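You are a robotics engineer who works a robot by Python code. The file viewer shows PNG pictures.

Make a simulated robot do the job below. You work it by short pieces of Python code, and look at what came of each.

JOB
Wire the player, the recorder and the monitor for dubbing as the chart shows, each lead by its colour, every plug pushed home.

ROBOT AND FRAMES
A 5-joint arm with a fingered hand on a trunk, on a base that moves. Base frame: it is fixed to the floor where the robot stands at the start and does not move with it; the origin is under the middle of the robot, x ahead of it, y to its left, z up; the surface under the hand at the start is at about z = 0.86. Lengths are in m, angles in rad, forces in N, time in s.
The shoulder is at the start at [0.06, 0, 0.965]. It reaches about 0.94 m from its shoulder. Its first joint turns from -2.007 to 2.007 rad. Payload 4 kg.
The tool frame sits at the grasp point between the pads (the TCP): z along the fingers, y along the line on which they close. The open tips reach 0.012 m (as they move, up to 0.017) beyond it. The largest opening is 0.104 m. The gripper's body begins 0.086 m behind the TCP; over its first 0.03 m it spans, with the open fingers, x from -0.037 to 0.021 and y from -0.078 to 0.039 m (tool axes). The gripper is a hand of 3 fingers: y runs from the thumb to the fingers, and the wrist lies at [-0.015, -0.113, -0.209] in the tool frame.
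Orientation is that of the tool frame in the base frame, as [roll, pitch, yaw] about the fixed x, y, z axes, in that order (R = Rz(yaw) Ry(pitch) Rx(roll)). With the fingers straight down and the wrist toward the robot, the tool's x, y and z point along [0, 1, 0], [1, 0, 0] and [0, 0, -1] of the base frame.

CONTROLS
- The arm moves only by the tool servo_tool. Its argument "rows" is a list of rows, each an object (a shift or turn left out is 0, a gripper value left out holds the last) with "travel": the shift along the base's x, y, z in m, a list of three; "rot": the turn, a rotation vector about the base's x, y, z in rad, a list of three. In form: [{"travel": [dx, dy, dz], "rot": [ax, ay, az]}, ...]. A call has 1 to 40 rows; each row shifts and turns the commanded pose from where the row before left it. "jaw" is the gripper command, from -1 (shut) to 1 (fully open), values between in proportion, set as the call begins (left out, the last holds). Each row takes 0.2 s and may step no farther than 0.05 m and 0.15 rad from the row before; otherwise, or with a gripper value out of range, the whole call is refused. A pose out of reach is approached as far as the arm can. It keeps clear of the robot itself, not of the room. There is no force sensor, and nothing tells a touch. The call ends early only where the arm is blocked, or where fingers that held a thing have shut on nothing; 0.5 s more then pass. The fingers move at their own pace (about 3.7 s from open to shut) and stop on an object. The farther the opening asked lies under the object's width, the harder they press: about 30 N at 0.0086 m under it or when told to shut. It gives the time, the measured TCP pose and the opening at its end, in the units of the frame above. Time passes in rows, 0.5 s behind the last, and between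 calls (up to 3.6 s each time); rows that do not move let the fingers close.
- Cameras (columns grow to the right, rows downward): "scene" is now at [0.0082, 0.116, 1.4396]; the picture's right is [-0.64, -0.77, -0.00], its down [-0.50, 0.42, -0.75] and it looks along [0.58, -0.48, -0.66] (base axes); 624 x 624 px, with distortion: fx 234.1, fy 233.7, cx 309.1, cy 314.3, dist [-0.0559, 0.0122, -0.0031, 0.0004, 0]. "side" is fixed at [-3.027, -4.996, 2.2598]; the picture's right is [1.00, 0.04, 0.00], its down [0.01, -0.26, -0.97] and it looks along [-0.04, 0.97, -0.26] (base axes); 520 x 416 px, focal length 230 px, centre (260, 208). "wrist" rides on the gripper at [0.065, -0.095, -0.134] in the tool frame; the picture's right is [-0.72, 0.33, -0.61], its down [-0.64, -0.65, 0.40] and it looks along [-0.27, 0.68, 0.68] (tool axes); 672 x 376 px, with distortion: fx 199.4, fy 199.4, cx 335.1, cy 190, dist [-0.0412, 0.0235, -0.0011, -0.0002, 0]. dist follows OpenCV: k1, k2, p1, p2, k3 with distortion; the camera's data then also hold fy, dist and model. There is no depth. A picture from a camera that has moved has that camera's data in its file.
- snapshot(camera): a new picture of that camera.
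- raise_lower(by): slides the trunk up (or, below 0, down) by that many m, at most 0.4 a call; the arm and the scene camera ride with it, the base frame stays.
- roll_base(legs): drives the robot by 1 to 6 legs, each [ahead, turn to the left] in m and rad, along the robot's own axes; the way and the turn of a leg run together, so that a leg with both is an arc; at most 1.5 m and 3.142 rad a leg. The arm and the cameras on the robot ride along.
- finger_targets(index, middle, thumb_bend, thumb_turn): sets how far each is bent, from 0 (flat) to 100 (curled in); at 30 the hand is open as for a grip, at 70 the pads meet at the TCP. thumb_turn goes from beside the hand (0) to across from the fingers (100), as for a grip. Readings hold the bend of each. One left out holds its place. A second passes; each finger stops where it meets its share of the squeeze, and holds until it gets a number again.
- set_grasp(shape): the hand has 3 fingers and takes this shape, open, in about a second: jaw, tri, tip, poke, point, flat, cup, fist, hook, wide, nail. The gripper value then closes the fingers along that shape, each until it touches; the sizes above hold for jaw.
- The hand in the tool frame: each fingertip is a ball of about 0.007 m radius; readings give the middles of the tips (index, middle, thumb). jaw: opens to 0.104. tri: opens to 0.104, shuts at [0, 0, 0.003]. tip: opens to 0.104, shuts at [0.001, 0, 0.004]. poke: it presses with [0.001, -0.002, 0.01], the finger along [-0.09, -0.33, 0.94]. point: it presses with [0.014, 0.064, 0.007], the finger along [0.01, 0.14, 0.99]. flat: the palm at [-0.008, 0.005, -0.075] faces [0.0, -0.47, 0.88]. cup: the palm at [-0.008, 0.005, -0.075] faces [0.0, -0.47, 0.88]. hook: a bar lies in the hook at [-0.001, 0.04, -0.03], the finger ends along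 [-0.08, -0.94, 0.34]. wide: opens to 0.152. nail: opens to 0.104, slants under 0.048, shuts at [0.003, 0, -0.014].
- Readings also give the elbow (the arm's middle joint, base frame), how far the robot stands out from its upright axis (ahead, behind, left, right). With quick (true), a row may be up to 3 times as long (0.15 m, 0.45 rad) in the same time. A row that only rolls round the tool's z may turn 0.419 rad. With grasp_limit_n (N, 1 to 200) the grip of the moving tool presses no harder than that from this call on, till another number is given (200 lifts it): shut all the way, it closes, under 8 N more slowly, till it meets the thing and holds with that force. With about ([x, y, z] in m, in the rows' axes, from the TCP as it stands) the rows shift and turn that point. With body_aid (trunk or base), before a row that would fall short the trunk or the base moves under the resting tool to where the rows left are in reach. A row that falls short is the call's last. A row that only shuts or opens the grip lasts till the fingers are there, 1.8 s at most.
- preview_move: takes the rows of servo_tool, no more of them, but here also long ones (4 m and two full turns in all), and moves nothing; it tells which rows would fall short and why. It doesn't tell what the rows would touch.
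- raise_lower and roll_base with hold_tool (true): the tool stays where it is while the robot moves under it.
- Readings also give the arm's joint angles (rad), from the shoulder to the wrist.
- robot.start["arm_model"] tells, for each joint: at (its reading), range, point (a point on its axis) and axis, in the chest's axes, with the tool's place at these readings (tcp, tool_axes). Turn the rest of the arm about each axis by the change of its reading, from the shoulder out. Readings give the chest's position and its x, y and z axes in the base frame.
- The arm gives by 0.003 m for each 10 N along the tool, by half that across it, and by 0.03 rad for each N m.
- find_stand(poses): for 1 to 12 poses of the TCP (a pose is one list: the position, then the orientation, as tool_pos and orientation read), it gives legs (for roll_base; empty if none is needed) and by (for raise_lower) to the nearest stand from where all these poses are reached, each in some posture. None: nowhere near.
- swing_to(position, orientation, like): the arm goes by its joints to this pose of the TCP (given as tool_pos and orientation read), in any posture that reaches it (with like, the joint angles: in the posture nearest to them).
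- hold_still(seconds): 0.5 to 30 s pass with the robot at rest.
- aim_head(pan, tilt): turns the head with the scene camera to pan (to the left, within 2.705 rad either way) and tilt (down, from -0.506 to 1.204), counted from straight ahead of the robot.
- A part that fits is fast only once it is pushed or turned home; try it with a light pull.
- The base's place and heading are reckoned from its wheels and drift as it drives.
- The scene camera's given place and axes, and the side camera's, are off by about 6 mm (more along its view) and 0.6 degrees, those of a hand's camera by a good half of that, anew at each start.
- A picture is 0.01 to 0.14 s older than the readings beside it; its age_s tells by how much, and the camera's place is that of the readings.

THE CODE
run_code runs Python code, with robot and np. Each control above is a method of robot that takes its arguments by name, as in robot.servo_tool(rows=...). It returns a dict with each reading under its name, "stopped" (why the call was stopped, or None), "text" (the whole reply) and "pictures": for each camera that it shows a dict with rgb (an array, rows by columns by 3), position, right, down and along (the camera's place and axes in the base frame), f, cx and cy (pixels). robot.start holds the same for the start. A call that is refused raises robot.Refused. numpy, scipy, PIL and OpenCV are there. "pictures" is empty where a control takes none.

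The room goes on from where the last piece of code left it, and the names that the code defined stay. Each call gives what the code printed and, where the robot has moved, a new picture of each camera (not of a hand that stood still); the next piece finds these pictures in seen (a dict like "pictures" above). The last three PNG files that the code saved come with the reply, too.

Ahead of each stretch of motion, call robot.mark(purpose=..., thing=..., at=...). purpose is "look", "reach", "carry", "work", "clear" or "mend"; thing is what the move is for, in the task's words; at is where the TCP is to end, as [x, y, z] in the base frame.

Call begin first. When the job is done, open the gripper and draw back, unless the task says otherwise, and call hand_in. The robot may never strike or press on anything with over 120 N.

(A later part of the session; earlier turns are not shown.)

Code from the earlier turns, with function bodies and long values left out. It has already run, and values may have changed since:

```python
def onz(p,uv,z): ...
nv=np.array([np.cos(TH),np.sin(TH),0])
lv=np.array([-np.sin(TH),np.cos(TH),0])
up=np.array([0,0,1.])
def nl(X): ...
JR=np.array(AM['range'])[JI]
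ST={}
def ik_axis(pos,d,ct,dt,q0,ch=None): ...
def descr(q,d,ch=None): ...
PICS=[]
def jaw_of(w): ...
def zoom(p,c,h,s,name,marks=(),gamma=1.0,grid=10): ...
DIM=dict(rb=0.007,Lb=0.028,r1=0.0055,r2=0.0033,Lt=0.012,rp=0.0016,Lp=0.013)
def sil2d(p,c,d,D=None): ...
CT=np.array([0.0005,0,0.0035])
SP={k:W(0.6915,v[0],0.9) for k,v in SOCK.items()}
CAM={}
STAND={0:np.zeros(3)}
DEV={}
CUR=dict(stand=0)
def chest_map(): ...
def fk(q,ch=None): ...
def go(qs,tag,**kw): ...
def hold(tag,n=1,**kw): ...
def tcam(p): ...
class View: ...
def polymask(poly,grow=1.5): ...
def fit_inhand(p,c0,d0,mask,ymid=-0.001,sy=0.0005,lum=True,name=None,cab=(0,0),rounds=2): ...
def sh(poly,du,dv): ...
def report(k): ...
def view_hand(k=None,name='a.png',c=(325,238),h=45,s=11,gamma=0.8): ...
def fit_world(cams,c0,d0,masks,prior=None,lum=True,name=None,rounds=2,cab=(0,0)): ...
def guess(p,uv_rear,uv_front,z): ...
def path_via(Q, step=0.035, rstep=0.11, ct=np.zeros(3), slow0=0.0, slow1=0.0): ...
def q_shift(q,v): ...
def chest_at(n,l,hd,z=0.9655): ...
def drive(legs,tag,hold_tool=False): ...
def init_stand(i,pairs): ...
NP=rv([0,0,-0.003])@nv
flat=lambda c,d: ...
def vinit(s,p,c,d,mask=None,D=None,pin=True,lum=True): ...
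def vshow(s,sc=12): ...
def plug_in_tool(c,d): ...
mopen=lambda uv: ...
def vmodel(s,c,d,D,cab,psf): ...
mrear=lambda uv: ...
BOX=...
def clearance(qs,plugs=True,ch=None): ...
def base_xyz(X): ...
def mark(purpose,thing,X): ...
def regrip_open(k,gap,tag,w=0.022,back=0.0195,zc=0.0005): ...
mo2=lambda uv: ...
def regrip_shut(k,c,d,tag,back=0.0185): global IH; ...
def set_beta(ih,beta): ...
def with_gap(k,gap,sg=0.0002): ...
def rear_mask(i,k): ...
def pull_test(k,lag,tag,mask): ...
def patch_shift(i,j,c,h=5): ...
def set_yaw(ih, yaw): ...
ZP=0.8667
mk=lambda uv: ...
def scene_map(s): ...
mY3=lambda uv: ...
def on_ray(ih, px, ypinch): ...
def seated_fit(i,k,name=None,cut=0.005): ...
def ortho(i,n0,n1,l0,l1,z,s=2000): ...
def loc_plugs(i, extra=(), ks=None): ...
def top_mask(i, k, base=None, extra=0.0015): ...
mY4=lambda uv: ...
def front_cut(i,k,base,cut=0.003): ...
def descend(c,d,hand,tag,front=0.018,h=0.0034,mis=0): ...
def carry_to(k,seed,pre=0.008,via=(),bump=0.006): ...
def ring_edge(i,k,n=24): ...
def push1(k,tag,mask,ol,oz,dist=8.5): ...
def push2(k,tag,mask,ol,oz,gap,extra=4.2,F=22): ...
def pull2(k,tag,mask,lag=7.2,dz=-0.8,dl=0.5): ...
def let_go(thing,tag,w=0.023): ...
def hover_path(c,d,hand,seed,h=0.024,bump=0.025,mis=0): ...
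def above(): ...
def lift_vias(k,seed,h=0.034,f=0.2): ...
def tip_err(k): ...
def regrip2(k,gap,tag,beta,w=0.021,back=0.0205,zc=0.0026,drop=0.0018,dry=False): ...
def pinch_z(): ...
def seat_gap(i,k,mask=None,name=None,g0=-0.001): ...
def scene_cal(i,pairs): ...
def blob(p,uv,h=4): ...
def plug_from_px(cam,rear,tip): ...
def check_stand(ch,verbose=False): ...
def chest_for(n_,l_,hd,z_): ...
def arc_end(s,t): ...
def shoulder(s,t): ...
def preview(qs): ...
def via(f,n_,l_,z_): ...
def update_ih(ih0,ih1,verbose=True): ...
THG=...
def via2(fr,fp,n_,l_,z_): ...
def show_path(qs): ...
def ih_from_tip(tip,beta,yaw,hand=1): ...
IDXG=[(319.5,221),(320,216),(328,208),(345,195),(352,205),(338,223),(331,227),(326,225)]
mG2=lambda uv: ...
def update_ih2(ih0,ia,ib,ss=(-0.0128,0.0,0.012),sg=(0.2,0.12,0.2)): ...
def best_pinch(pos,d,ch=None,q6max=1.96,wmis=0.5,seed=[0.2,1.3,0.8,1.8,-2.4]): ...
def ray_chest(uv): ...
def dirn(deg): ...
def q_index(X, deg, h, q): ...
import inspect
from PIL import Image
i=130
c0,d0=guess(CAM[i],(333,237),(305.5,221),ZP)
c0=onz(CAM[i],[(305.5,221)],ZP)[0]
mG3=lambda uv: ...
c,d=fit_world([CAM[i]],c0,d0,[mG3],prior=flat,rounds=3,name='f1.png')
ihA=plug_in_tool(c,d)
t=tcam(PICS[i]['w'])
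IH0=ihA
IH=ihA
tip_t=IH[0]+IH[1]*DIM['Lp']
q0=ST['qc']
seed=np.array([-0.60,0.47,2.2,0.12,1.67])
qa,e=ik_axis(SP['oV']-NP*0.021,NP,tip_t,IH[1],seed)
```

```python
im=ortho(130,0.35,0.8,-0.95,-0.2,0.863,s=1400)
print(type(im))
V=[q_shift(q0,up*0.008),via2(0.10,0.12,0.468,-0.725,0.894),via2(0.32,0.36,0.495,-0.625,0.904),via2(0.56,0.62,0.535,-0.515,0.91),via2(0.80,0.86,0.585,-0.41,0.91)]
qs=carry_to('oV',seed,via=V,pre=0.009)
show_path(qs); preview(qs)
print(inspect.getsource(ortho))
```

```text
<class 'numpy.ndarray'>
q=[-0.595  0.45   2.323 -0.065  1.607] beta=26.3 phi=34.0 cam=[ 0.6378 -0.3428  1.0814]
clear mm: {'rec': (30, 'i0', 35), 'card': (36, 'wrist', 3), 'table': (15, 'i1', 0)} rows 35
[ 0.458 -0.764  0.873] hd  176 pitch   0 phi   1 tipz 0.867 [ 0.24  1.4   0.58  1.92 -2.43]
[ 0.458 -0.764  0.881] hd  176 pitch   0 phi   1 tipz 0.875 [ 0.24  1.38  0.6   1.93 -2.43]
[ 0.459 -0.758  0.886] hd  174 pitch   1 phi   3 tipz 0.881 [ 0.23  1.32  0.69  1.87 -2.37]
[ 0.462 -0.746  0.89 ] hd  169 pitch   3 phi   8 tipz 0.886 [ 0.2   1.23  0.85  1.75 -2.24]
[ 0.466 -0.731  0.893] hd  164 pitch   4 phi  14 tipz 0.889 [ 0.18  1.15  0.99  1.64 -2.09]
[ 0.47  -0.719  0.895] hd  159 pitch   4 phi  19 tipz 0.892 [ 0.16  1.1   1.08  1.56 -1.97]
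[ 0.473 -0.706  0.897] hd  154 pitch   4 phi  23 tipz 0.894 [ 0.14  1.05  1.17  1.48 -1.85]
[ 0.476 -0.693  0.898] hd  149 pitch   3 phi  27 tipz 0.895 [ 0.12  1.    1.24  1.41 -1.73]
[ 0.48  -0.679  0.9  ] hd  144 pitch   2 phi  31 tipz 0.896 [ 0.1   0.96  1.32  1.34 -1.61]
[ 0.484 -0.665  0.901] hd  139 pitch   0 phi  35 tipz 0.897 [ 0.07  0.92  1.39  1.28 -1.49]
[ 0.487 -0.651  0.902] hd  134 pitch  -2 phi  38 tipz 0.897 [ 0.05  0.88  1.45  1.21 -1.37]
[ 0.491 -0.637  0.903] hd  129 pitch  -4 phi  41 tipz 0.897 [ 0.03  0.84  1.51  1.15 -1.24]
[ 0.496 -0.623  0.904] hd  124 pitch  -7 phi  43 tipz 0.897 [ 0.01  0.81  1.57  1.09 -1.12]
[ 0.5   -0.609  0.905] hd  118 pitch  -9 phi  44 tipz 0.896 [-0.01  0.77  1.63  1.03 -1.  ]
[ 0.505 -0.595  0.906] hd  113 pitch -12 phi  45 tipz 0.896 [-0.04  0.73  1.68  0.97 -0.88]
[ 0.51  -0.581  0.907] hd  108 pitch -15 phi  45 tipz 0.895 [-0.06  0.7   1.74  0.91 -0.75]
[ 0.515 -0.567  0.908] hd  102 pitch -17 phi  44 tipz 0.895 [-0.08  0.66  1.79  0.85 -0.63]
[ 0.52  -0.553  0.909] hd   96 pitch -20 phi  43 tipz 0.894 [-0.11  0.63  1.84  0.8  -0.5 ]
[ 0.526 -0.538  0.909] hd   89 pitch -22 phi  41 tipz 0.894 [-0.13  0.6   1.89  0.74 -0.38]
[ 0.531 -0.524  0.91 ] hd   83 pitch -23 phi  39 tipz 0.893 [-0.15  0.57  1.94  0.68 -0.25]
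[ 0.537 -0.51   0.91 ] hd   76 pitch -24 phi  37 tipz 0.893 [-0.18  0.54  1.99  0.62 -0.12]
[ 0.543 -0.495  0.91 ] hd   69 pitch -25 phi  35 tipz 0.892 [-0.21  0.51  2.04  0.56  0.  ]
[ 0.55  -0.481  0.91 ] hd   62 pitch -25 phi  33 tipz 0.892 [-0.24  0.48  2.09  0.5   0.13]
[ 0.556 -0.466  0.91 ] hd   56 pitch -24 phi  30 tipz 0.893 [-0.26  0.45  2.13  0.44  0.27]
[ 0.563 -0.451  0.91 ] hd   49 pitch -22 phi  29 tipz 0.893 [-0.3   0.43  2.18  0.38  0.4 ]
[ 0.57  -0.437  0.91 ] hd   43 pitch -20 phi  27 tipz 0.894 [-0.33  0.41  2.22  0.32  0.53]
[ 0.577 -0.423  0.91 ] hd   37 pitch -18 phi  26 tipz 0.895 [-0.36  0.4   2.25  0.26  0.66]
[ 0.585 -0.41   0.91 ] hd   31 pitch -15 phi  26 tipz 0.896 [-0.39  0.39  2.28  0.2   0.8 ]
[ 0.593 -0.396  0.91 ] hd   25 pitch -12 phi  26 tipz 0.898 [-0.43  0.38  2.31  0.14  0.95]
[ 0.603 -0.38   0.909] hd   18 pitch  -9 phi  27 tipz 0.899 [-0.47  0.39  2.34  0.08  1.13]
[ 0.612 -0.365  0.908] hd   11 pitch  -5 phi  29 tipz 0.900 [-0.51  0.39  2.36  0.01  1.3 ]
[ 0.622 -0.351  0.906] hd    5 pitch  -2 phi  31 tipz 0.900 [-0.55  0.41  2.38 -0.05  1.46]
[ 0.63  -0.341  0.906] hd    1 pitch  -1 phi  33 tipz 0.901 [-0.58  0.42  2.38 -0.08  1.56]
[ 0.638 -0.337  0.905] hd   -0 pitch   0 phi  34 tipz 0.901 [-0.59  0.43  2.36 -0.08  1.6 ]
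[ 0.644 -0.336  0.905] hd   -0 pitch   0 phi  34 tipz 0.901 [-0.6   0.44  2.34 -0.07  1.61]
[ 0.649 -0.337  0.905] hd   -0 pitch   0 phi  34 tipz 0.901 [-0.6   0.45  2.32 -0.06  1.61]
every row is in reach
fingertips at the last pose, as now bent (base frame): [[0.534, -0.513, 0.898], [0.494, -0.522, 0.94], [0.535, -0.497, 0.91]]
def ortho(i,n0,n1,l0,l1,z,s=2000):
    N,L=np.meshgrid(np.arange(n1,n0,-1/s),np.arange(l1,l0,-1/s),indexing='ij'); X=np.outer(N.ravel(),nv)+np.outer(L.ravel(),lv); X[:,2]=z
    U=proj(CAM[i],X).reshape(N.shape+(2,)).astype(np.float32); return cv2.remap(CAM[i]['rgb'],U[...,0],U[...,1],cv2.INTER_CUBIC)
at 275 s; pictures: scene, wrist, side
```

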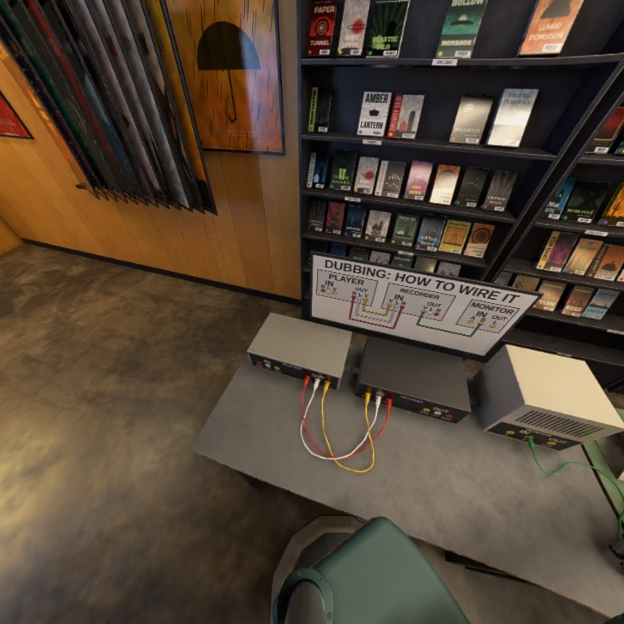

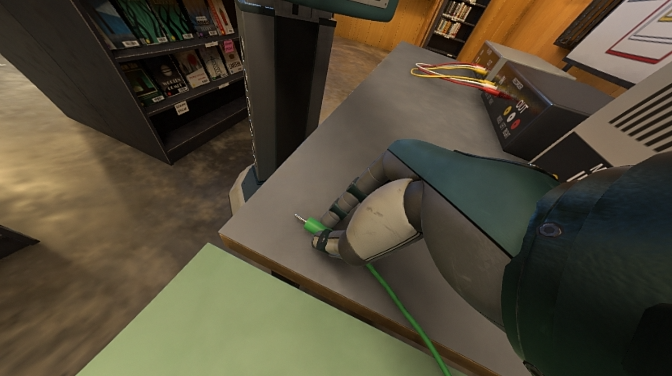

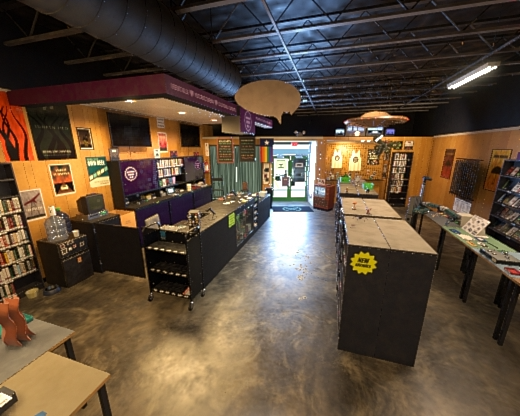

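```python
mark('carry','green lead',fk(qs[-1])[0])
r=go(qs,'G2 carry')
i=len(PICS)-1
ym=float(ST['tips'][0,1]+ST['tips'][2,1])/2; print(ym)
report('oV')
view_hand('oV','a.png',c=(315,228),h=45,s=11)
```

```text
[131 G2 carry] t=276.4 stopped=stopped in row 5: the held thing left the tool; the commanded pose is now the measured one p=[ 0.2536 -0.8268  0.8946] q=[ 0.162  1.117  1.045  1.588 -1.984] w=0.0000 bend=[69.0, 93.0, 70.0, 100.0] tips=[[0.0025, 0.0042, 0.0042], [-0.0088, -0.0032, -0.0476], [0.0, -0.0071, 0.0028]] cp=[ 0.07   -0.2958  1.1399]
time: 276.4
tool_pos: [0.2536, -0.8268, 0.8946]
orientation: [-2.769, -0.551, 2.442]
gripper_width: 0.0
shape: tip
bend: [69.0, 93.0, 70.0, 100.0]
fingertips: [[0.0025, 0.0042, 0.0042], [-0.0088, -0.0032, -0.0476], [0.0, -0.0071, 0.0028]]
joint angles: [0.162, 1.117, 0.0, 1.045, 0.0, 1.588, -1.984]
elbow: [0.2212, -0.6444, 1.2548]
joints allow a turn about the tool's z of: [0.0, 0.0]
trunk travel left (down, up): [-0.653, 0.337]
robot x, y, heading: [0.0691, -0.2962, -1.024]
stands out: [0.747, 0.286, 0.326, 0.326]
chest position: [0.07, -0.2958, 1.1399]
chest axes: [[0.5173, -0.8558, 0.0002], [0.8558, 0.5173, -0.0003], [0.0001, 0.0003, 1.0]]
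head pan, tilt: [1.049, 0.798]
stopped in row 5: the held thing left the tool; the commanded pose is now the measured one
   located 131 18 lms ['oV', 'oL', 'oR', 'mA'] med err 0.12 dev [ 0.09 -0.84  0.73  1.07 -0.37  1.53]
   pose err mm (n,l,z) [-179.56 -382.72   -9.88] mrad [ -56.3 -393.3 2752.7]
-0.0014500000000000003
tip rel oV: n -252.12 l -379.96 z -8.26 mm; yaw 20.1 pitch 4.8 deg
a.png origin 270 183 scale 11
at 276 s; pictures: scene, wrist, side, a.png
```

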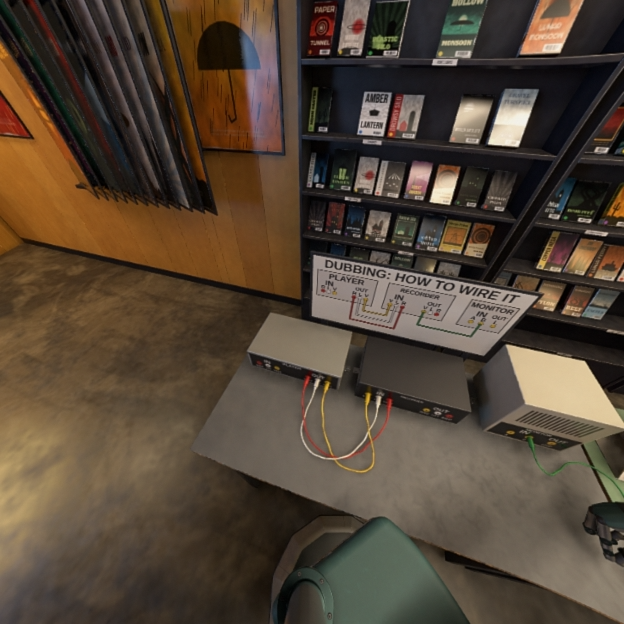

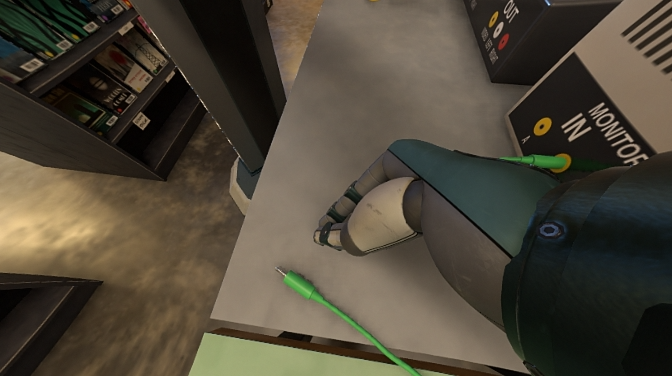

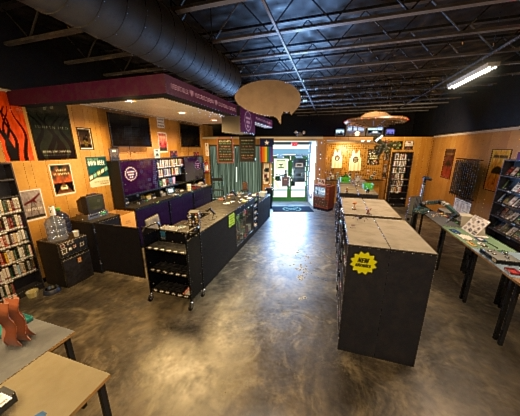

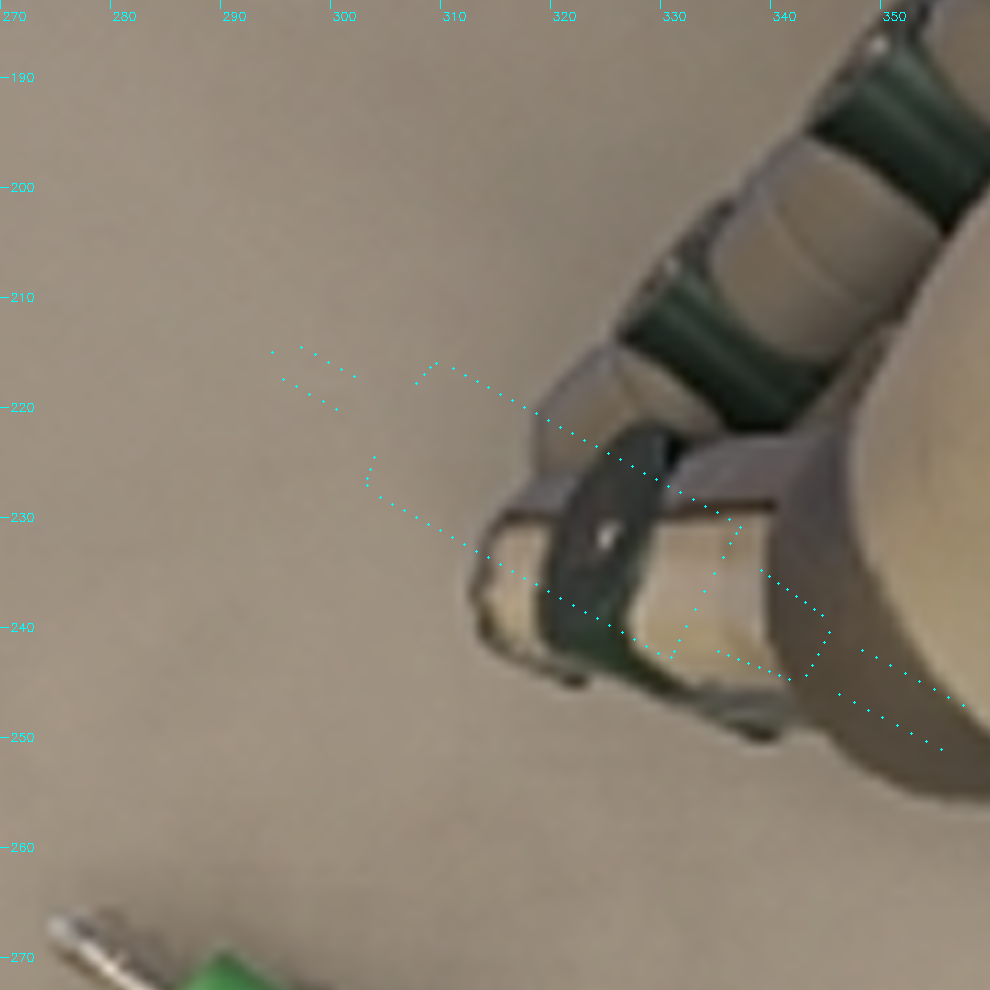

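```python
i=131
c0,d0=guess(CAM[i],(310,291),(287,277),ZP)
cG2,dG2=fit_world([CAM[i]],c0,d0,[None],prior=flat,rounds=3,name='f1.png')
for j,P in enumerate(PICS):
    if 'tips' not in P or j not in CAM: continue
    t=P['tips']; sep=np.linalg.norm(t[0]-t[2])
    R=P['R']; zi=(P['p']+R@t[0])[2]; zt=(P['p']+R@t[2])[2]; zc=(P['p']+R@CT)[2]
    if zc<0.876 or 'carry' in P['tag'] or 'lift' in P['tag']: print(j,P['tag'].ljust(16),'sep %.1f'%(sep*1e3),'zi %.1f zt %.1f zc %.1f'%((zi-ZP)*1e3,(zt-ZP)*1e3,(zc-ZP)*1e3),'phi %.1f'%np.degrees(np.arcsin(-R[2,1])),'tilt %.0f'%np.degrees(np.arcsin(R[2,0])),np.round(t[0]*1e3,1),np.round(t[2]*1e3,1),'devz %.1f'%(DEV[j][2]*1e3) if j in DEV else '', 'q',np.round(P['q'],2))
im=ortho(131,0.35,0.8,-0.95,-0.5,0.863,s=2000); Image.fromarray(im).save('o.png')
```

```text
plug front nl [ 0.4366 -0.7616  0.8667] tip [ 0.4248 -0.7565  0.8667] yaw 157.0 pitch -0.0 sd 1.84
3 W1 down          sep 44.3 zi 1.6 zt 2.9 zc 2.1 phi 0.2 tilt -23 [ 0.7 20.6  3.9] [ -0.1 -23.7   2.9] devz -0.1 q [ 0.61  0.36  1.9   0.13 -0.61]
4 W1 shut          sep 18.1 zi 1.9 zt 4.2 zc 2.5 phi 0.2 tilt -23 [1.4 8.3 3.7] [-1.5 -9.5  2.5] devz -0.2 q [ 0.61  0.36  1.9   0.14 -0.61]
5 W1 lift          sep 19.6 zi 36.0 zt 38.0 zc 36.6 phi 0.2 tilt -23 [1.4 8.3 3.7] [ -0.4 -11.2   2.4] devz -0.4 q [ 0.61  0.31  1.87  0.22 -0.61]
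17 R1 down          sep 44.4 zi 3.2 zt 3.7 zc 3.7 phi 0.0 tilt -18 [ 0.8 21.8  3.9] [  0.2 -22.6   3.6] devz -0.6 q [-1.24  0.47  1.71  0.25 -0.49]
18 R1 touch         sep 43.3 zi 2.4 zt 2.7 zc 2.8 phi -0.2 tilt -17 [-0.7 20.7  4.4] [  0.2 -22.6   3.6] devz 0.1 q [-1.24  0.47  1.71  0.25 -0.48]
19 R1 shut          sep 19.9 zi 2.3 zt 7.1 zc 4.5 phi -0.7 tilt -18 [6.1 8.4 4.1] [-2.7 -9.3  1.7] devz -1.0 q [-1.24  0.47  1.71  0.24 -0.48]
20 R1 reopen        sep 42.6 zi 3.7 zt 5.6 zc 4.1 phi -0.1 tilt -17 [ 0.8 20.7  3.9] [ -1.1 -21.8   2.4] devz 0.2 q [-1.25  0.47  1.71  0.26 -0.48]
21 R1 touch2        sep 42.1 zi 2.9 zt 3.7 zc 3.4 phi 0.2 tilt -22 [ 0.3 20.2  4. ] [  0.3 -21.9   3.3] devz 0.4 q [-1.25  0.46  1.74  0.2  -0.6 ]
22 R1 shut2         sep 20.2 zi 2.7 zt 4.4 zc 3.7 phi 0.3 tilt -22 [ 1.6 10.4  4. ] [ 0.9 -9.7  2.6] devz 0.0 q [-1.25  0.46  1.74  0.2  -0.6 ]
30 R1 laid          sep 15.6 zi 9.8 zt 13.5 zc 6.3 phi -0.2 tilt -20 [ 3.8 -9.1 -1.4] [-5.9  3.1 -1.8] devz -0.6 q [-1.26  0.44  1.76  0.22 -0.53]
31 R1 laid open     sep 43.7 zi 6.0 zt 7.1 zc 6.2 phi -0.2 tilt -20 [-0.4 20.8  4.1] [  0.3 -22.9   2.6] devz -0.5 q [-1.26  0.44  1.76  0.22 -0.53]
32 R1 touch3        sep 41.9 zi 3.7 zt 4.6 zc 4.0 phi 0.0 tilt -21 [-0.4 20.8  4.1] [  0.  -21.1   3. ] devz 0.8 q [-1.24  0.45  1.75  0.2  -0.58]
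33 R1 shut3         sep 21.1 zi 3.5 zt 4.7 zc 4.2 phi 0.0 tilt -21 [1.3 8.7 3.9] [  0.1 -12.4   3.1] devz 0.7 q [-1.24  0.45  1.75  0.2  -0.58]
48 Y1 touch         sep 41.9 zi 1.6 zt 2.4 zc 2.5 phi -0.1 tilt 40 [-0.1 20.3  4.1] [ -0.1 -21.6   3. ] devz -0.2 q [-0.68  1.08  0.8   0.35  0.95]
49 Y1 touch2        sep 41.9 zi 1.4 zt 2.2 zc 2.3 phi -0.1 tilt 40 [-0.1 20.3  4.1] [ -0.1 -21.6   3. ] devz -0.2 q [-0.68  1.08  0.8   0.35  0.95]
50 Y1 ease          sep 41.9 zi 1.4 zt 2.2 zc 2.3 phi -0.1 tilt 40 [-0.1 20.3  4.1] [ -0.1 -21.6   3. ] devz -0.2 q [-0.68  1.08  0.8   0.35  0.95]
51 Y1 shut          sep 19.8 zi 2.6 zt 2.7 zc 2.5 phi -0.1 tilt 40 [0.7 8.9 3.5] [ -0.5 -10.8   2.3] devz -0.2 q [-0.68  1.08  0.8   0.35  0.95]
52 Y1 lift          sep 19.0 zi 26.6 zt 28.0 zc 27.3 phi 2.3 tilt 41 [0.  8.2 3.5] [ -0.5 -10.8   2.3] devz 0.5 q [-0.71  0.92  1.01  0.31  1.  ]
55 Y1 again         sep 38.3 zi 5.9 zt 6.9 zc 6.4 phi 0.0 tilt 15 [ 0.5 18.2  4. ] [  0.1 -20.1   2.9] devz -0.2 q [-1.1   0.56  1.58  0.32  0.41]
56 Y1 down again    sep 38.3 zi 1.7 zt 2.8 zc 2.2 phi 0.1 tilt 15 [ 0.5 18.2  4. ] [  0.1 -20.1   2.9] devz 0.6 q [-1.11  0.56  1.58  0.31  0.41]
57 Y1 shut again    sep 20.5 zi 3.8 zt 3.5 zc 4.3 phi 0.0 tilt 15 [1.5 9.2 4.3] [ -1.2 -11.1   3.9] devz 0.9 q [-1.11  0.56  1.58  0.31  0.41]
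70 R2 down          sep 38.5 zi 2.5 zt 3.9 zc 2.8 phi 0.2 tilt -24 [-0.2 18.6  4.1] [ -0.2 -19.9   2.7] devz 1.0 q [-1.17  0.09  2.29  0.01 -0.64]
71 R2 shut          sep 21.8 zi 1.6 zt 4.9 zc 2.8 phi 0.2 tilt -24 [1.4 8.9 4.4] [ -0.2 -12.7   1.6] devz 1.2 q [-1.17  0.09  2.29  0.01 -0.64]
72 R2 lift          sep 22.6 zi 37.0 zt 39.6 zc 37.9 phi -0.0 tilt -24 [1.2 8.9 4.2] [  0.  -13.6   1.9] devz 0.9 q [-1.22  0.12  2.13  0.14 -0.64]
85 W2 down          sep 39.2 zi 2.0 zt 4.1 zc 2.8 phi 0.3 tilt -27 [ 0.5 18.6  4.2] [ -1.2 -20.5   3. ] devz -0.6 q [-1.28  0.01  2.4  -0.04 -0.71]
86 W2 shut          sep 20.3 zi 2.5 zt 3.7 zc 3.1 phi 0.3 tilt -27 [1.4 8.  3.6] [ -0.3 -12.2   3.3] devz -0.4 q [-1.28  0.01  2.4  -0.04 -0.71]
100 Y2 down          sep 38.3 zi 3.5 zt 4.2 zc 3.2 phi 0.2 tilt -28 [-0.4 19.1  3.5] [  0.1 -19.2   2.6] devz -0.3 q [-0.47  0.53  2.52 -0.68 -0.73]
101 Y2 shut          sep 19.5 zi 3.4 zt 3.7 zc 3.6 phi 0.2 tilt -28 [1.1 9.6 3.3] [ 0.6 -9.9  3.3] devz -0.2 q [-0.47  0.52  2.52 -0.68 -0.73]
115 G1 down          sep 37.6 zi 2.9 zt 4.6 zc 3.6 phi 0.2 tilt 33 [ 0.  17.5  4. ] [  0.4 -20.1   2.4] devz 0.8 q [ 0.04  1.    1.45  1.52 -2.31]
116 G1 shut          sep 21.8 zi 2.9 zt 4.6 zc 3.5 phi 0.3 tilt 33 [1.3 8.9 4.7] [  1.6 -12.8   3. ] devz 0.4 q [ 0.04  1.    1.45  1.52 -2.31]
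128 G2 nudge         sep 46.8 zi 4.6 zt 6.6 zc 6.4 phi 0.1 tilt 21 [ 0.1 22.5  5.3] [  0.2 -24.3   3.2] devz 0.5 q [ 0.26  1.39  0.57  1.92 -2.57]
129 G2 centre        sep 46.8 zi 1.3 zt 4.1 zc 3.5 phi 1.0 tilt 27 [ 0.1 22.5  5.3] [  0.2 -24.3   3.2] devz 0.0 q [ 0.24  1.41  0.55  1.94 -2.43]
130 G2 shut          sep 20.1 zi 3.6 zt 3.7 zc 3.6 phi 1.0 tilt 27 [1.3 7.9 3.7] [  0.4 -12.2   3.6] devz 0.1 q [ 0.24  1.41  0.55  1.94 -2.43]
131 G2 carry         sep 11.7 zi 24.6 zt 27.9 zc 25.4 phi 18.1 tilt 32 [2.5 4.2 4.2] [ 0.  -7.1  2.8] devz 0.7 q [ 0.16  1.12  1.04  1.59 -1.98]
at 276 s; pictures: f1.png, o.png
```

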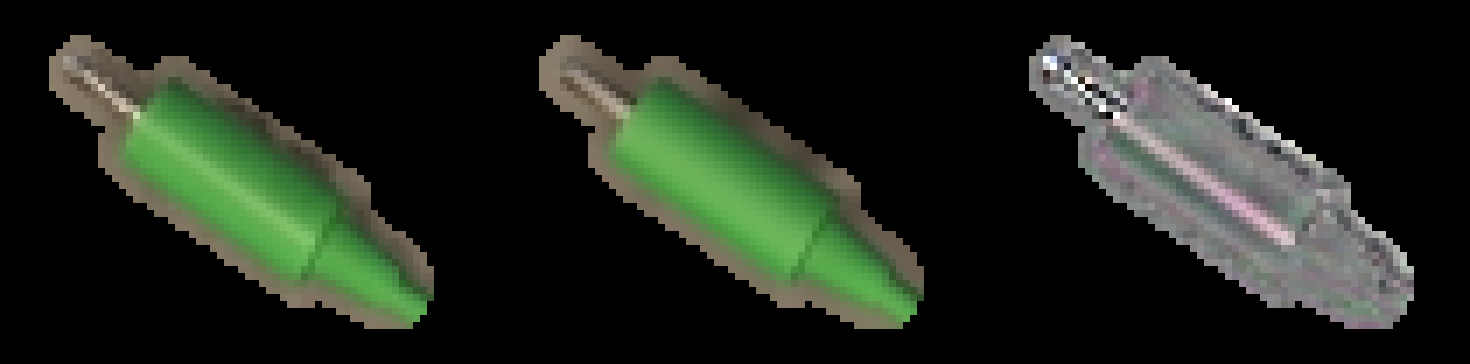

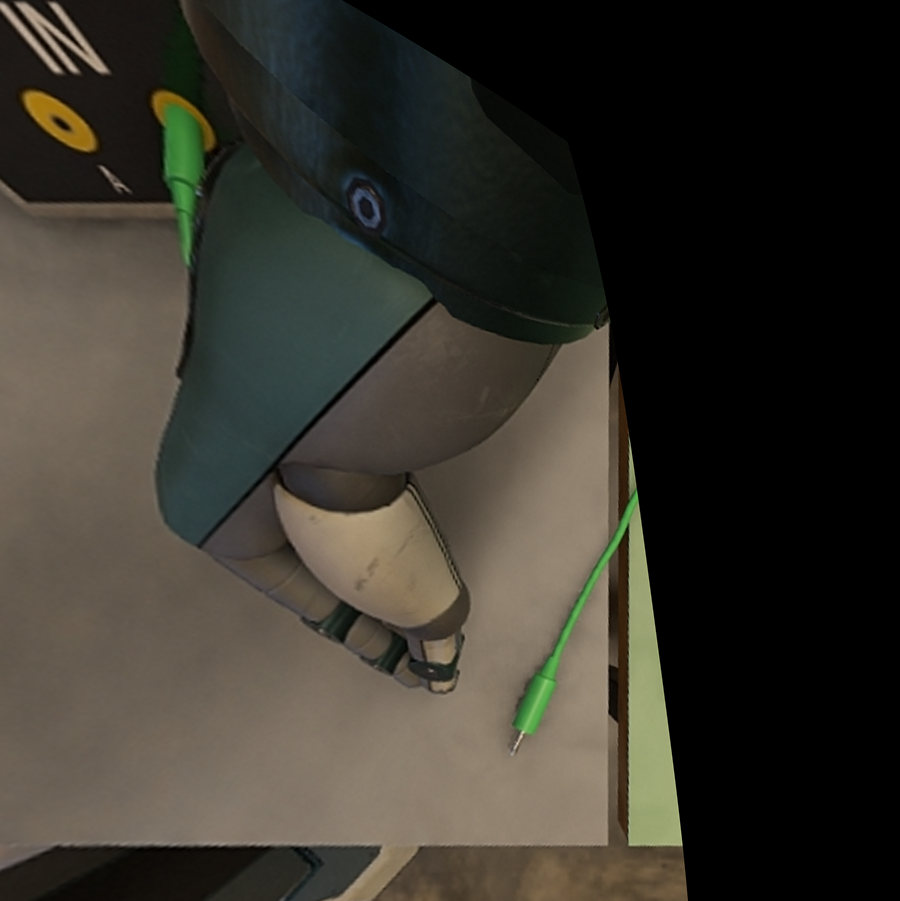

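```python
ims=[]
for j in (57,116,117,130):
    t=tcam(PICS[j]['w']); zoom(t,(325,228),28,13,'t.png',marks=np.r_[np.array(THG[:9]),np.array(IDXG)],gamma=0.75); ims.append(np.array(Image.open('t.png').convert('RGB')))
Image.fromarray(np.vstack([np.hstack(ims[:2]),np.hstack(ims[2:])])).save('cmp.png')
for j in range(101,131):
    t=PICS[j]['tips']; print(j,PICS[j]['tag'],'%.1f'%(np.linalg.norm(t[0]-t[2])*1e3),PICS[j]['width'])
print(STAND, CUR)
```

```text
t.png origin 297 200 scale 13
t.png origin 297 200 scale 13
t.png origin 297 200 scale 13
t.png origin 297 200 scale 13
101 Y2 shut 19.5 0.008
102 Y2 pre 19.1 0.0077
103 Y2 near 19.1 0.0077
104 Y2 half 20.1 0.0078
105 Y2 nudge 20.2 0.0078
106 Y2 nudge2 20.2 0.0079
107 Y2 regrip open 34.9 0.0214
108 Y2 regrip shut 21.3 0.0074
109 Y2 push 19.3 0.006
110 Y2 home 20.0 0.0051
111 Y2 pull 22.7 0.0051
112 Y2 clear 36.2 0.0197
113 G1 hover 36.2 0.0197
114 G1 low 37.6 0.0209
115 G1 down 37.6 0.0209
116 G1 shut 21.8 0.0045
117 G1 pre 21.6 0.0031
118 G1 near 21.6 0.0031
119 G1 half 21.7 0.0059
120 G1 nudge 20.2 0.0046
121 G1 regrip open 36.6 0.0208
122 G1 regrip shut 20.8 0.007
123 G1 push 19.8 0.0054
124 G1 home 18.5 0.005
125 G1 pull 22.7 0.0058
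126 G1 clear 40.9 0.0236
127 G2 hover 46.8 0.0291
128 G2 nudge 46.8 0.0288
129 G2 centre 46.8 0.0288
130 G2 shut 20.1 0.0066
{0: array([-0.,  0.,  0.]), 1: array([-0.0028, -0.0021,  0.0295]), 2: array([-0.003 ,  0.0005,  0.0314]), 3: array([-0.0006,  0.0038,  0.0182])} {'stand': 3}
at 276 s; pictures: t.png, cmp.png
```

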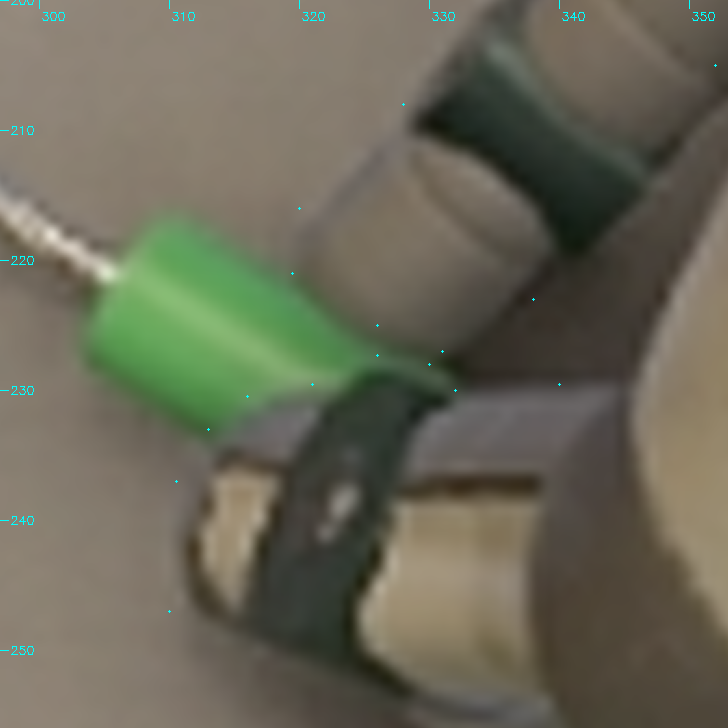

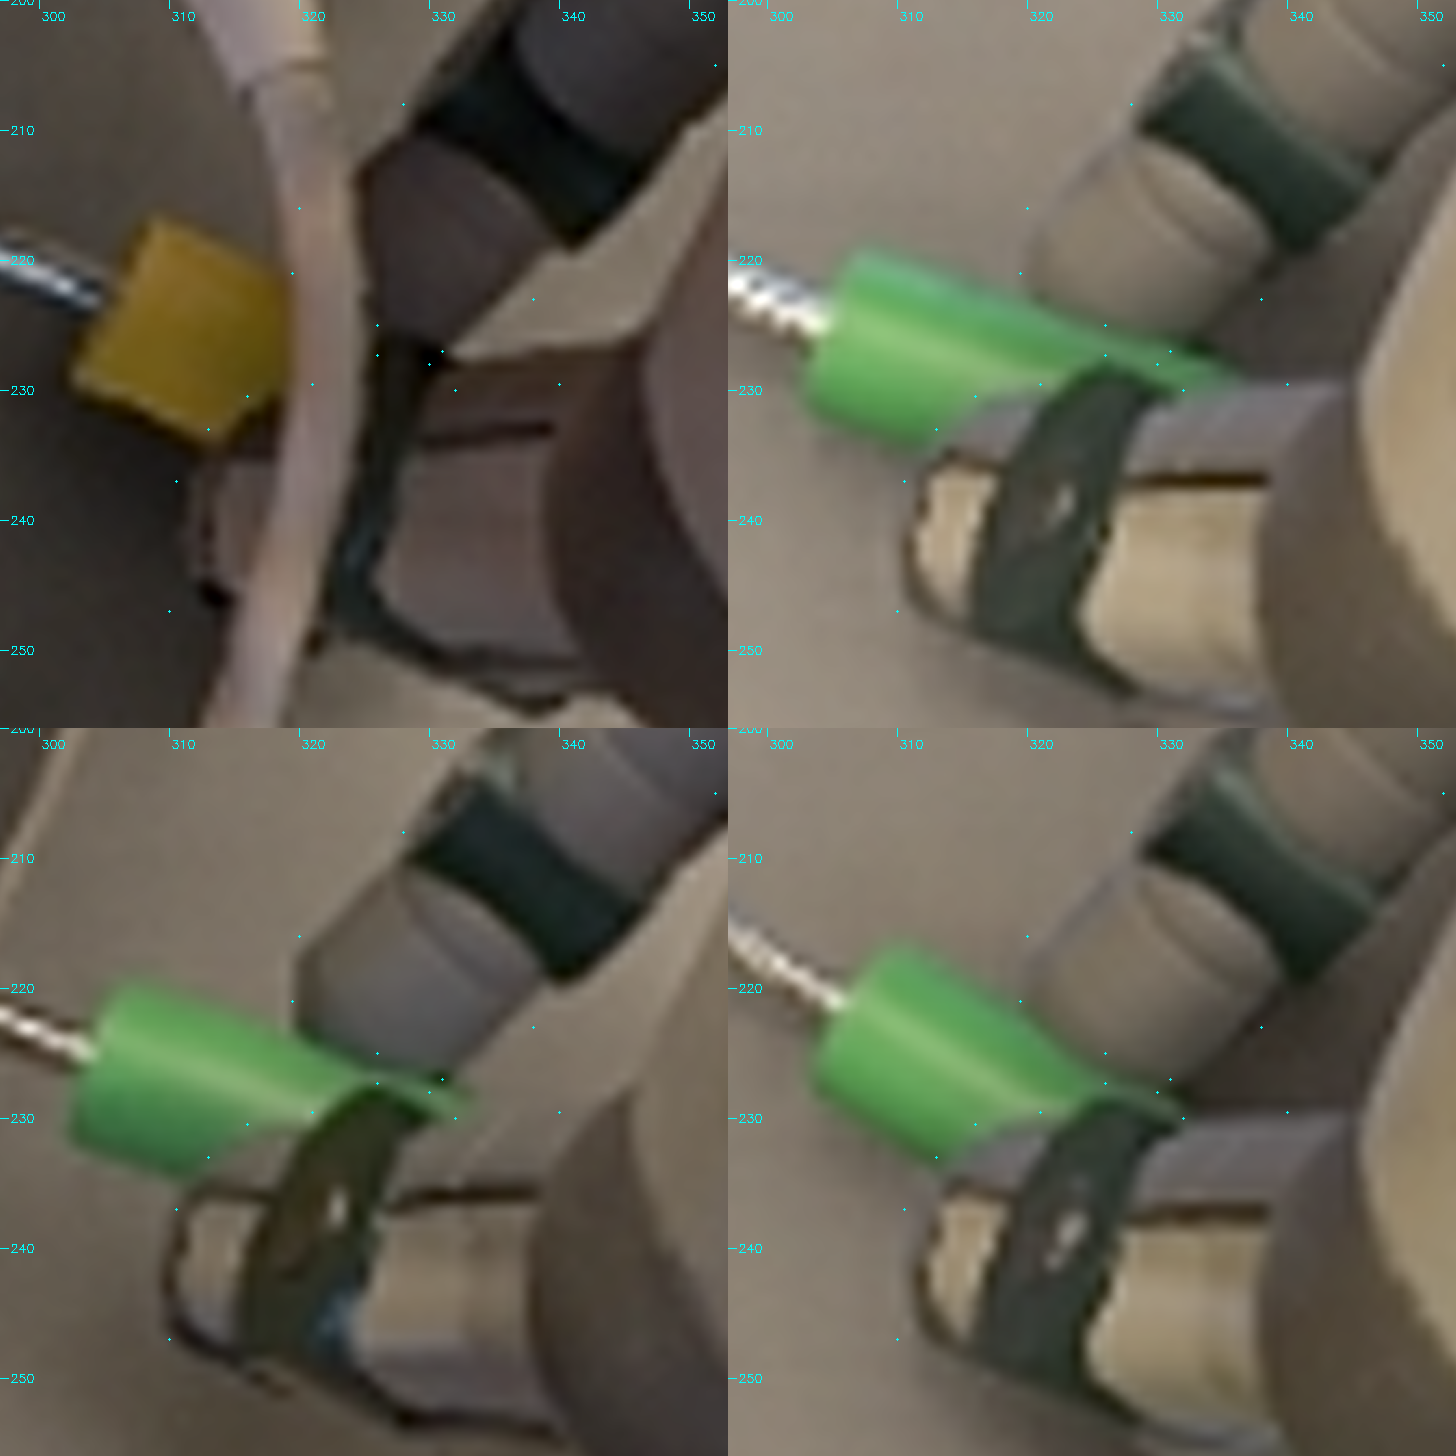

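```python
pos=cG2-dG2*0.0165; pos[2]=ZP+0.001
cm,Rm=chest_map(); print(nl(cm))
for wm in (0.0,0.05,0.1,0.2):
    print(wm,best_pinch(pos,dG2,wmis=wm)[1])
for dz in (-0.06,-0.03,0.02,0.04):
    print('dz',dz,best_pinch(pos,dG2,ch=(cm+up*dz,Rm),wmis=0.05)[1])
for s in (0.03,0.05,0.07,0.1,0.15):
    for dz in (0,0.04,0.08):
        ch=(cm+Rm[:,0]*s+up*dz,Rm); q,tx=best_pinch(pos,dG2,ch=ch,wmis=0.05); p,R=fk(q,ch); tl=np.arcsin(R[2,0]); dt=np.array([np.cos(tl),0,np.sin(tl)])
        qi,e=ik_axis(SP['oV']-NP*0.02,NP,CT+dt*0.031,dt,seed,ch)
        print('s',s,'dz',dz,tx,'tilt %.0f'%np.degrees(tl),'| ins %.0e'%e,np.round(qi,2))
print(DIM)
```

```text
[[ 0.1475 -0.2614  1.1399]]
0.0 err 0.0 phi -0.0 mis 32.7 beta 15.6 q [ 0.25  1.3   0.75  1.81 -2.63]
0.05 err 0.0 phi 0.1 mis 25.7 beta 23.3 q [ 0.25  1.44  0.52  1.96 -2.45]
0.1 err 0.0 phi 0.4 mis 25.2 beta 23.6 q [ 0.25  1.44  0.51  1.96 -2.44]
0.2 err 0.0 phi 1.4 mis 23.6 beta 24.7 q [ 0.25  1.44  0.51  1.96 -2.4 ]
dz -0.06 err 0.0 phi 0.1 mis 27.5 beta 21.1 q [ 0.25  1.27  0.67  1.96 -2.5 ]
dz -0.03 err 0.0 phi 0.1 mis 26.2 beta 22.6 q [ 0.25  1.35  0.6   1.96 -2.47]
dz 0.02 err 0.0 phi 0.1 mis 25.7 beta 23.3 q [ 0.25  1.49  0.46  1.96 -2.46]
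dz 0.04 err 0.0 phi 0.1 mis 26.1 beta 22.8 q [ 0.25  1.55  0.4   1.96 -2.47]
s 0.03 dz 0 err 0.0 phi 0.1 mis 18.4 beta 32.6 q [ 0.26  1.41  0.63  1.96 -2.28] tilt 35 | ins 3e-10 [-0.65  0.41  2.48 -0.22  1.86]
s 0.03 dz 0.04 err 0.0 phi 0.1 mis 18.5 beta 32.6 q [ 0.26  1.52  0.51  1.96 -2.29] tilt 35 | ins 6e-11 [-0.65  0.56  2.45 -0.34  1.86]
s 0.03 dz 0.08 err 0.0 phi 0.1 mis 19.8 beta 30.5 q [ 0.26  1.63  0.41  1.94 -2.32] tilt 33 | ins 4e-09 [-0.65  0.69  2.4  -0.4   1.83]
s 0.05 dz 0 err 0.0 phi 0.0 mis 17.5 beta 33.3 q [ 0.27  1.31  0.83  1.86 -2.28] tilt 35 | ins 3e-08 [-0.68  0.4   2.53 -0.26  1.9 ]
s 0.05 dz 0.04 err 0.0 phi 0.0 mis 17.5 beta 33.3 q [ 0.27  1.41  0.75  1.84 -2.28] tilt 35 | ins 4e-11 [-0.68  0.55  2.51 -0.39  1.9 ]
s 0.05 dz 0.08 err 0.0 phi 0.0 mis 17.5 beta 33.3 q [ 0.27  1.53  0.63  1.85 -2.28] tilt 35 | ins 3e-10 [-0.68  0.7   2.46 -0.5   1.9 ]
s 0.07 dz 0 err 0.0 phi 0.0 mis 17.0 beta 33.3 q [ 0.28  1.23  0.99  1.78 -2.28] tilt 35 | ins 3e-03 [-0.72  0.38  2.57 -0.28  1.94]
s 0.07 dz 0.04 err 0.0 phi 0.0 mis 17.0 beta 33.3 q [ 0.28  1.33  0.92  1.75 -2.28] tilt 35 | ins 2e-07 [-0.72  0.54  2.55 -0.42  1.94]
s 0.07 dz 0.08 err 0.0 phi 0.0 mis 17.0 beta 33.3 q [ 0.28  1.43  0.83  1.73 -2.28] tilt 35 | ins 3e-11 [-0.72  0.7   2.51 -0.54  1.94]
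s 0.1 dz 0 err 0.0 phi 0.0 mis 16.0 beta 33.3 q [ 0.3   1.14  1.18  1.68 -2.28] tilt 35 | ins 2e-02 [-0.77  0.37  2.57 -0.23  1.99]
s 0.1 dz 0.04 err 0.0 phi 0.0 mis 16.0 beta 33.3 q [ 0.3   1.23  1.13  1.64 -2.28] tilt 35 | ins 1e-02 [-0.77  0.54  2.57 -0.42  2.  ]
s 0.1 dz 0.08 err 0.0 phi 0.0 mis 16.0 beta 33.3 q [ 0.3   1.33  1.06  1.61 -2.28] tilt 35 | ins 6e-06 [-0.77  0.7   2.56 -0.59  2.  ]
s 0.15 dz 0 err 0.0 phi 0.0 mis 14.1 beta 33.2 q [ 0.34  1.02  1.43  1.54 -2.29] tilt 34 | ins 4e-02 [-0.88  0.35  2.57 -0.16  2.1 ]
s 0.15 dz 0.04 err 0.0 phi 0.0 mis 14.1 beta 33.2 q [ 0.34  1.11  1.39  1.49 -2.29] tilt 34 | ins 4e-02 [-0.88  0.55  2.57 -0.38  2.1 ]
s 0.15 dz 0.08 err 0.0 phi 0.0 mis 14.1 beta 33.2 q [ 0.34  1.21  1.33  1.45 -2.29] tilt 34 | ins 2e-02 [-0.89  0.74  2.57 -0.6   2.11]
{'rb': 0.00595, 'Lb': 0.028, 'r1': 0.004, 'r2': 0.0027, 'Lt': 0.01, 'rp': 0.0015, 'Lp': 0.0128, 'rc': 0.00193}
at 276 s; pictures: none, as the robot has not moved
```

```python
qg,tx=best_pinch(pos,dG2,wmis=0.05); p,R=fk(qg)
pos2=pos+R[:,1]*0.001   # tips' middle lies 1 mm toward the thumb
qg,tx=best_pinch(pos2,dG2,wmis=0.05); print(tx)
qm,tx=best_pinch(pos2+up*0.007,dG2,wmis=0.05); print(tx)
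qh,tx=best_pinch(pos2+up*0.021+lv*0.003,dG2,wmis=0.05); print(tx)
qs=path_via([ST['qc'],qh,qm,qg],step=0.012,rstep=0.12,ct=CT,slow0=0.5,slow1=1.5); clearance(qs); 
for q in qs:
    p,R=fk(q); print(np.round(nl(p+R@CT)[0],4),np.round(nl(p+R@np.array([0,-0.02,0.003]))[0],4),np.round(q,2))
mark('mend','green lead',fk(qg)[0])
r=go(qs,'G2 down again',jaw=jaw_of(0.022),grasp_limit_n=8)
print(above()); plug_in_tool(cG2,dG2)
i=len(PICS)-1
zoom(CAM[i],(322,230),42,12,'a.png',marks=sil2d(CAM[i],cG2,dG2)[0],gamma=0.8)
```

```text
err 0.0 phi 0.1 mis 25.5 beta 23.6 q [ 0.25  1.43  0.52  1.96 -2.45]
err 0.0 phi 0.1 mis 25.5 beta 23.5 q [ 0.25  1.41  0.54  1.96 -2.45]
err 0.0 phi 0.1 mis 25.3 beta 24.1 q [ 0.24  1.37  0.59  1.96 -2.44]
clear mm: {'card': (36, 'wrist', 2), 'table': (13, 'i1', 9)} rows 9
[ 0.4672 -0.72    0.8928] [ 0.4638 -0.7387  0.8992] [ 0.16  1.11  1.06  1.58 -1.98]
[ 0.4622 -0.7327  0.8927] [ 0.4603 -0.7521  0.8971] [ 0.18  1.17  0.95  1.69 -2.12]
[ 0.458  -0.7435  0.8923] [ 0.4574 -0.7633  0.8951] [ 0.21  1.23  0.84  1.78 -2.24]
[ 0.4548 -0.7523  0.8916] [ 0.4552 -0.7722  0.8931] [ 0.22  1.28  0.74  1.86 -2.34]
[ 0.4527 -0.759   0.8905] [ 0.4537 -0.779   0.8911] [ 0.23  1.33  0.66  1.92 -2.4 ]
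[ 0.4517 -0.7635  0.889 ] [ 0.4531 -0.7835  0.8893] [ 0.24  1.37  0.59  1.96 -2.44]
[ 0.4517 -0.7664  0.8803] [ 0.4532 -0.7864  0.8806] [ 0.25  1.4   0.55  1.96 -2.45]
[ 0.4517 -0.7671  0.8727] [ 0.4532 -0.787   0.873 ] [ 0.25  1.42  0.53  1.96 -2.45]
[ 0.4517 -0.7671  0.8691] [ 0.4532 -0.787   0.8694] [ 0.25  1.43  0.53  1.96 -2.45]
[ 0.4517 -0.7671  0.8677] [ 0.4532 -0.787   0.868 ] [ 0.25  1.43  0.52  1.96 -2.45]
[132 G2 down again] t=278.4 stopped=None p=[ 0.2257 -0.8677  0.8716] q=[ 0.248  1.449  0.483  1.979 -2.452] w=0.0208 bend=[61.0, 93.0, 62.0, 100.0] tips=[[-0.0009, 0.0184, 0.0035], [-0.0092, -0.0025, -0.0473], [0.0007, -0.0186, 0.0031]] cp=[ 0.0698 -0.2958  1.14  ]
   located 132 44 lms ['oV', 'oL', 'oR'] med err 0.17 dev [-0.61 -1.13  0.97 -0.28 -0.52 -1.83]
   pose err mm (n,l,z) [ 1.25 -0.26  1.3 ] mrad [-2.9 -4.4  1.5]
2.285324289875046
plug in tool: pinch [-0.06 -1.03  5.78] front 17.3 beta 23.3 yaw 25.6 tips above axis 2.29
a.png origin 280 188 scale 12
at 278 s; pictures: scene, wrist, side, a.png
```

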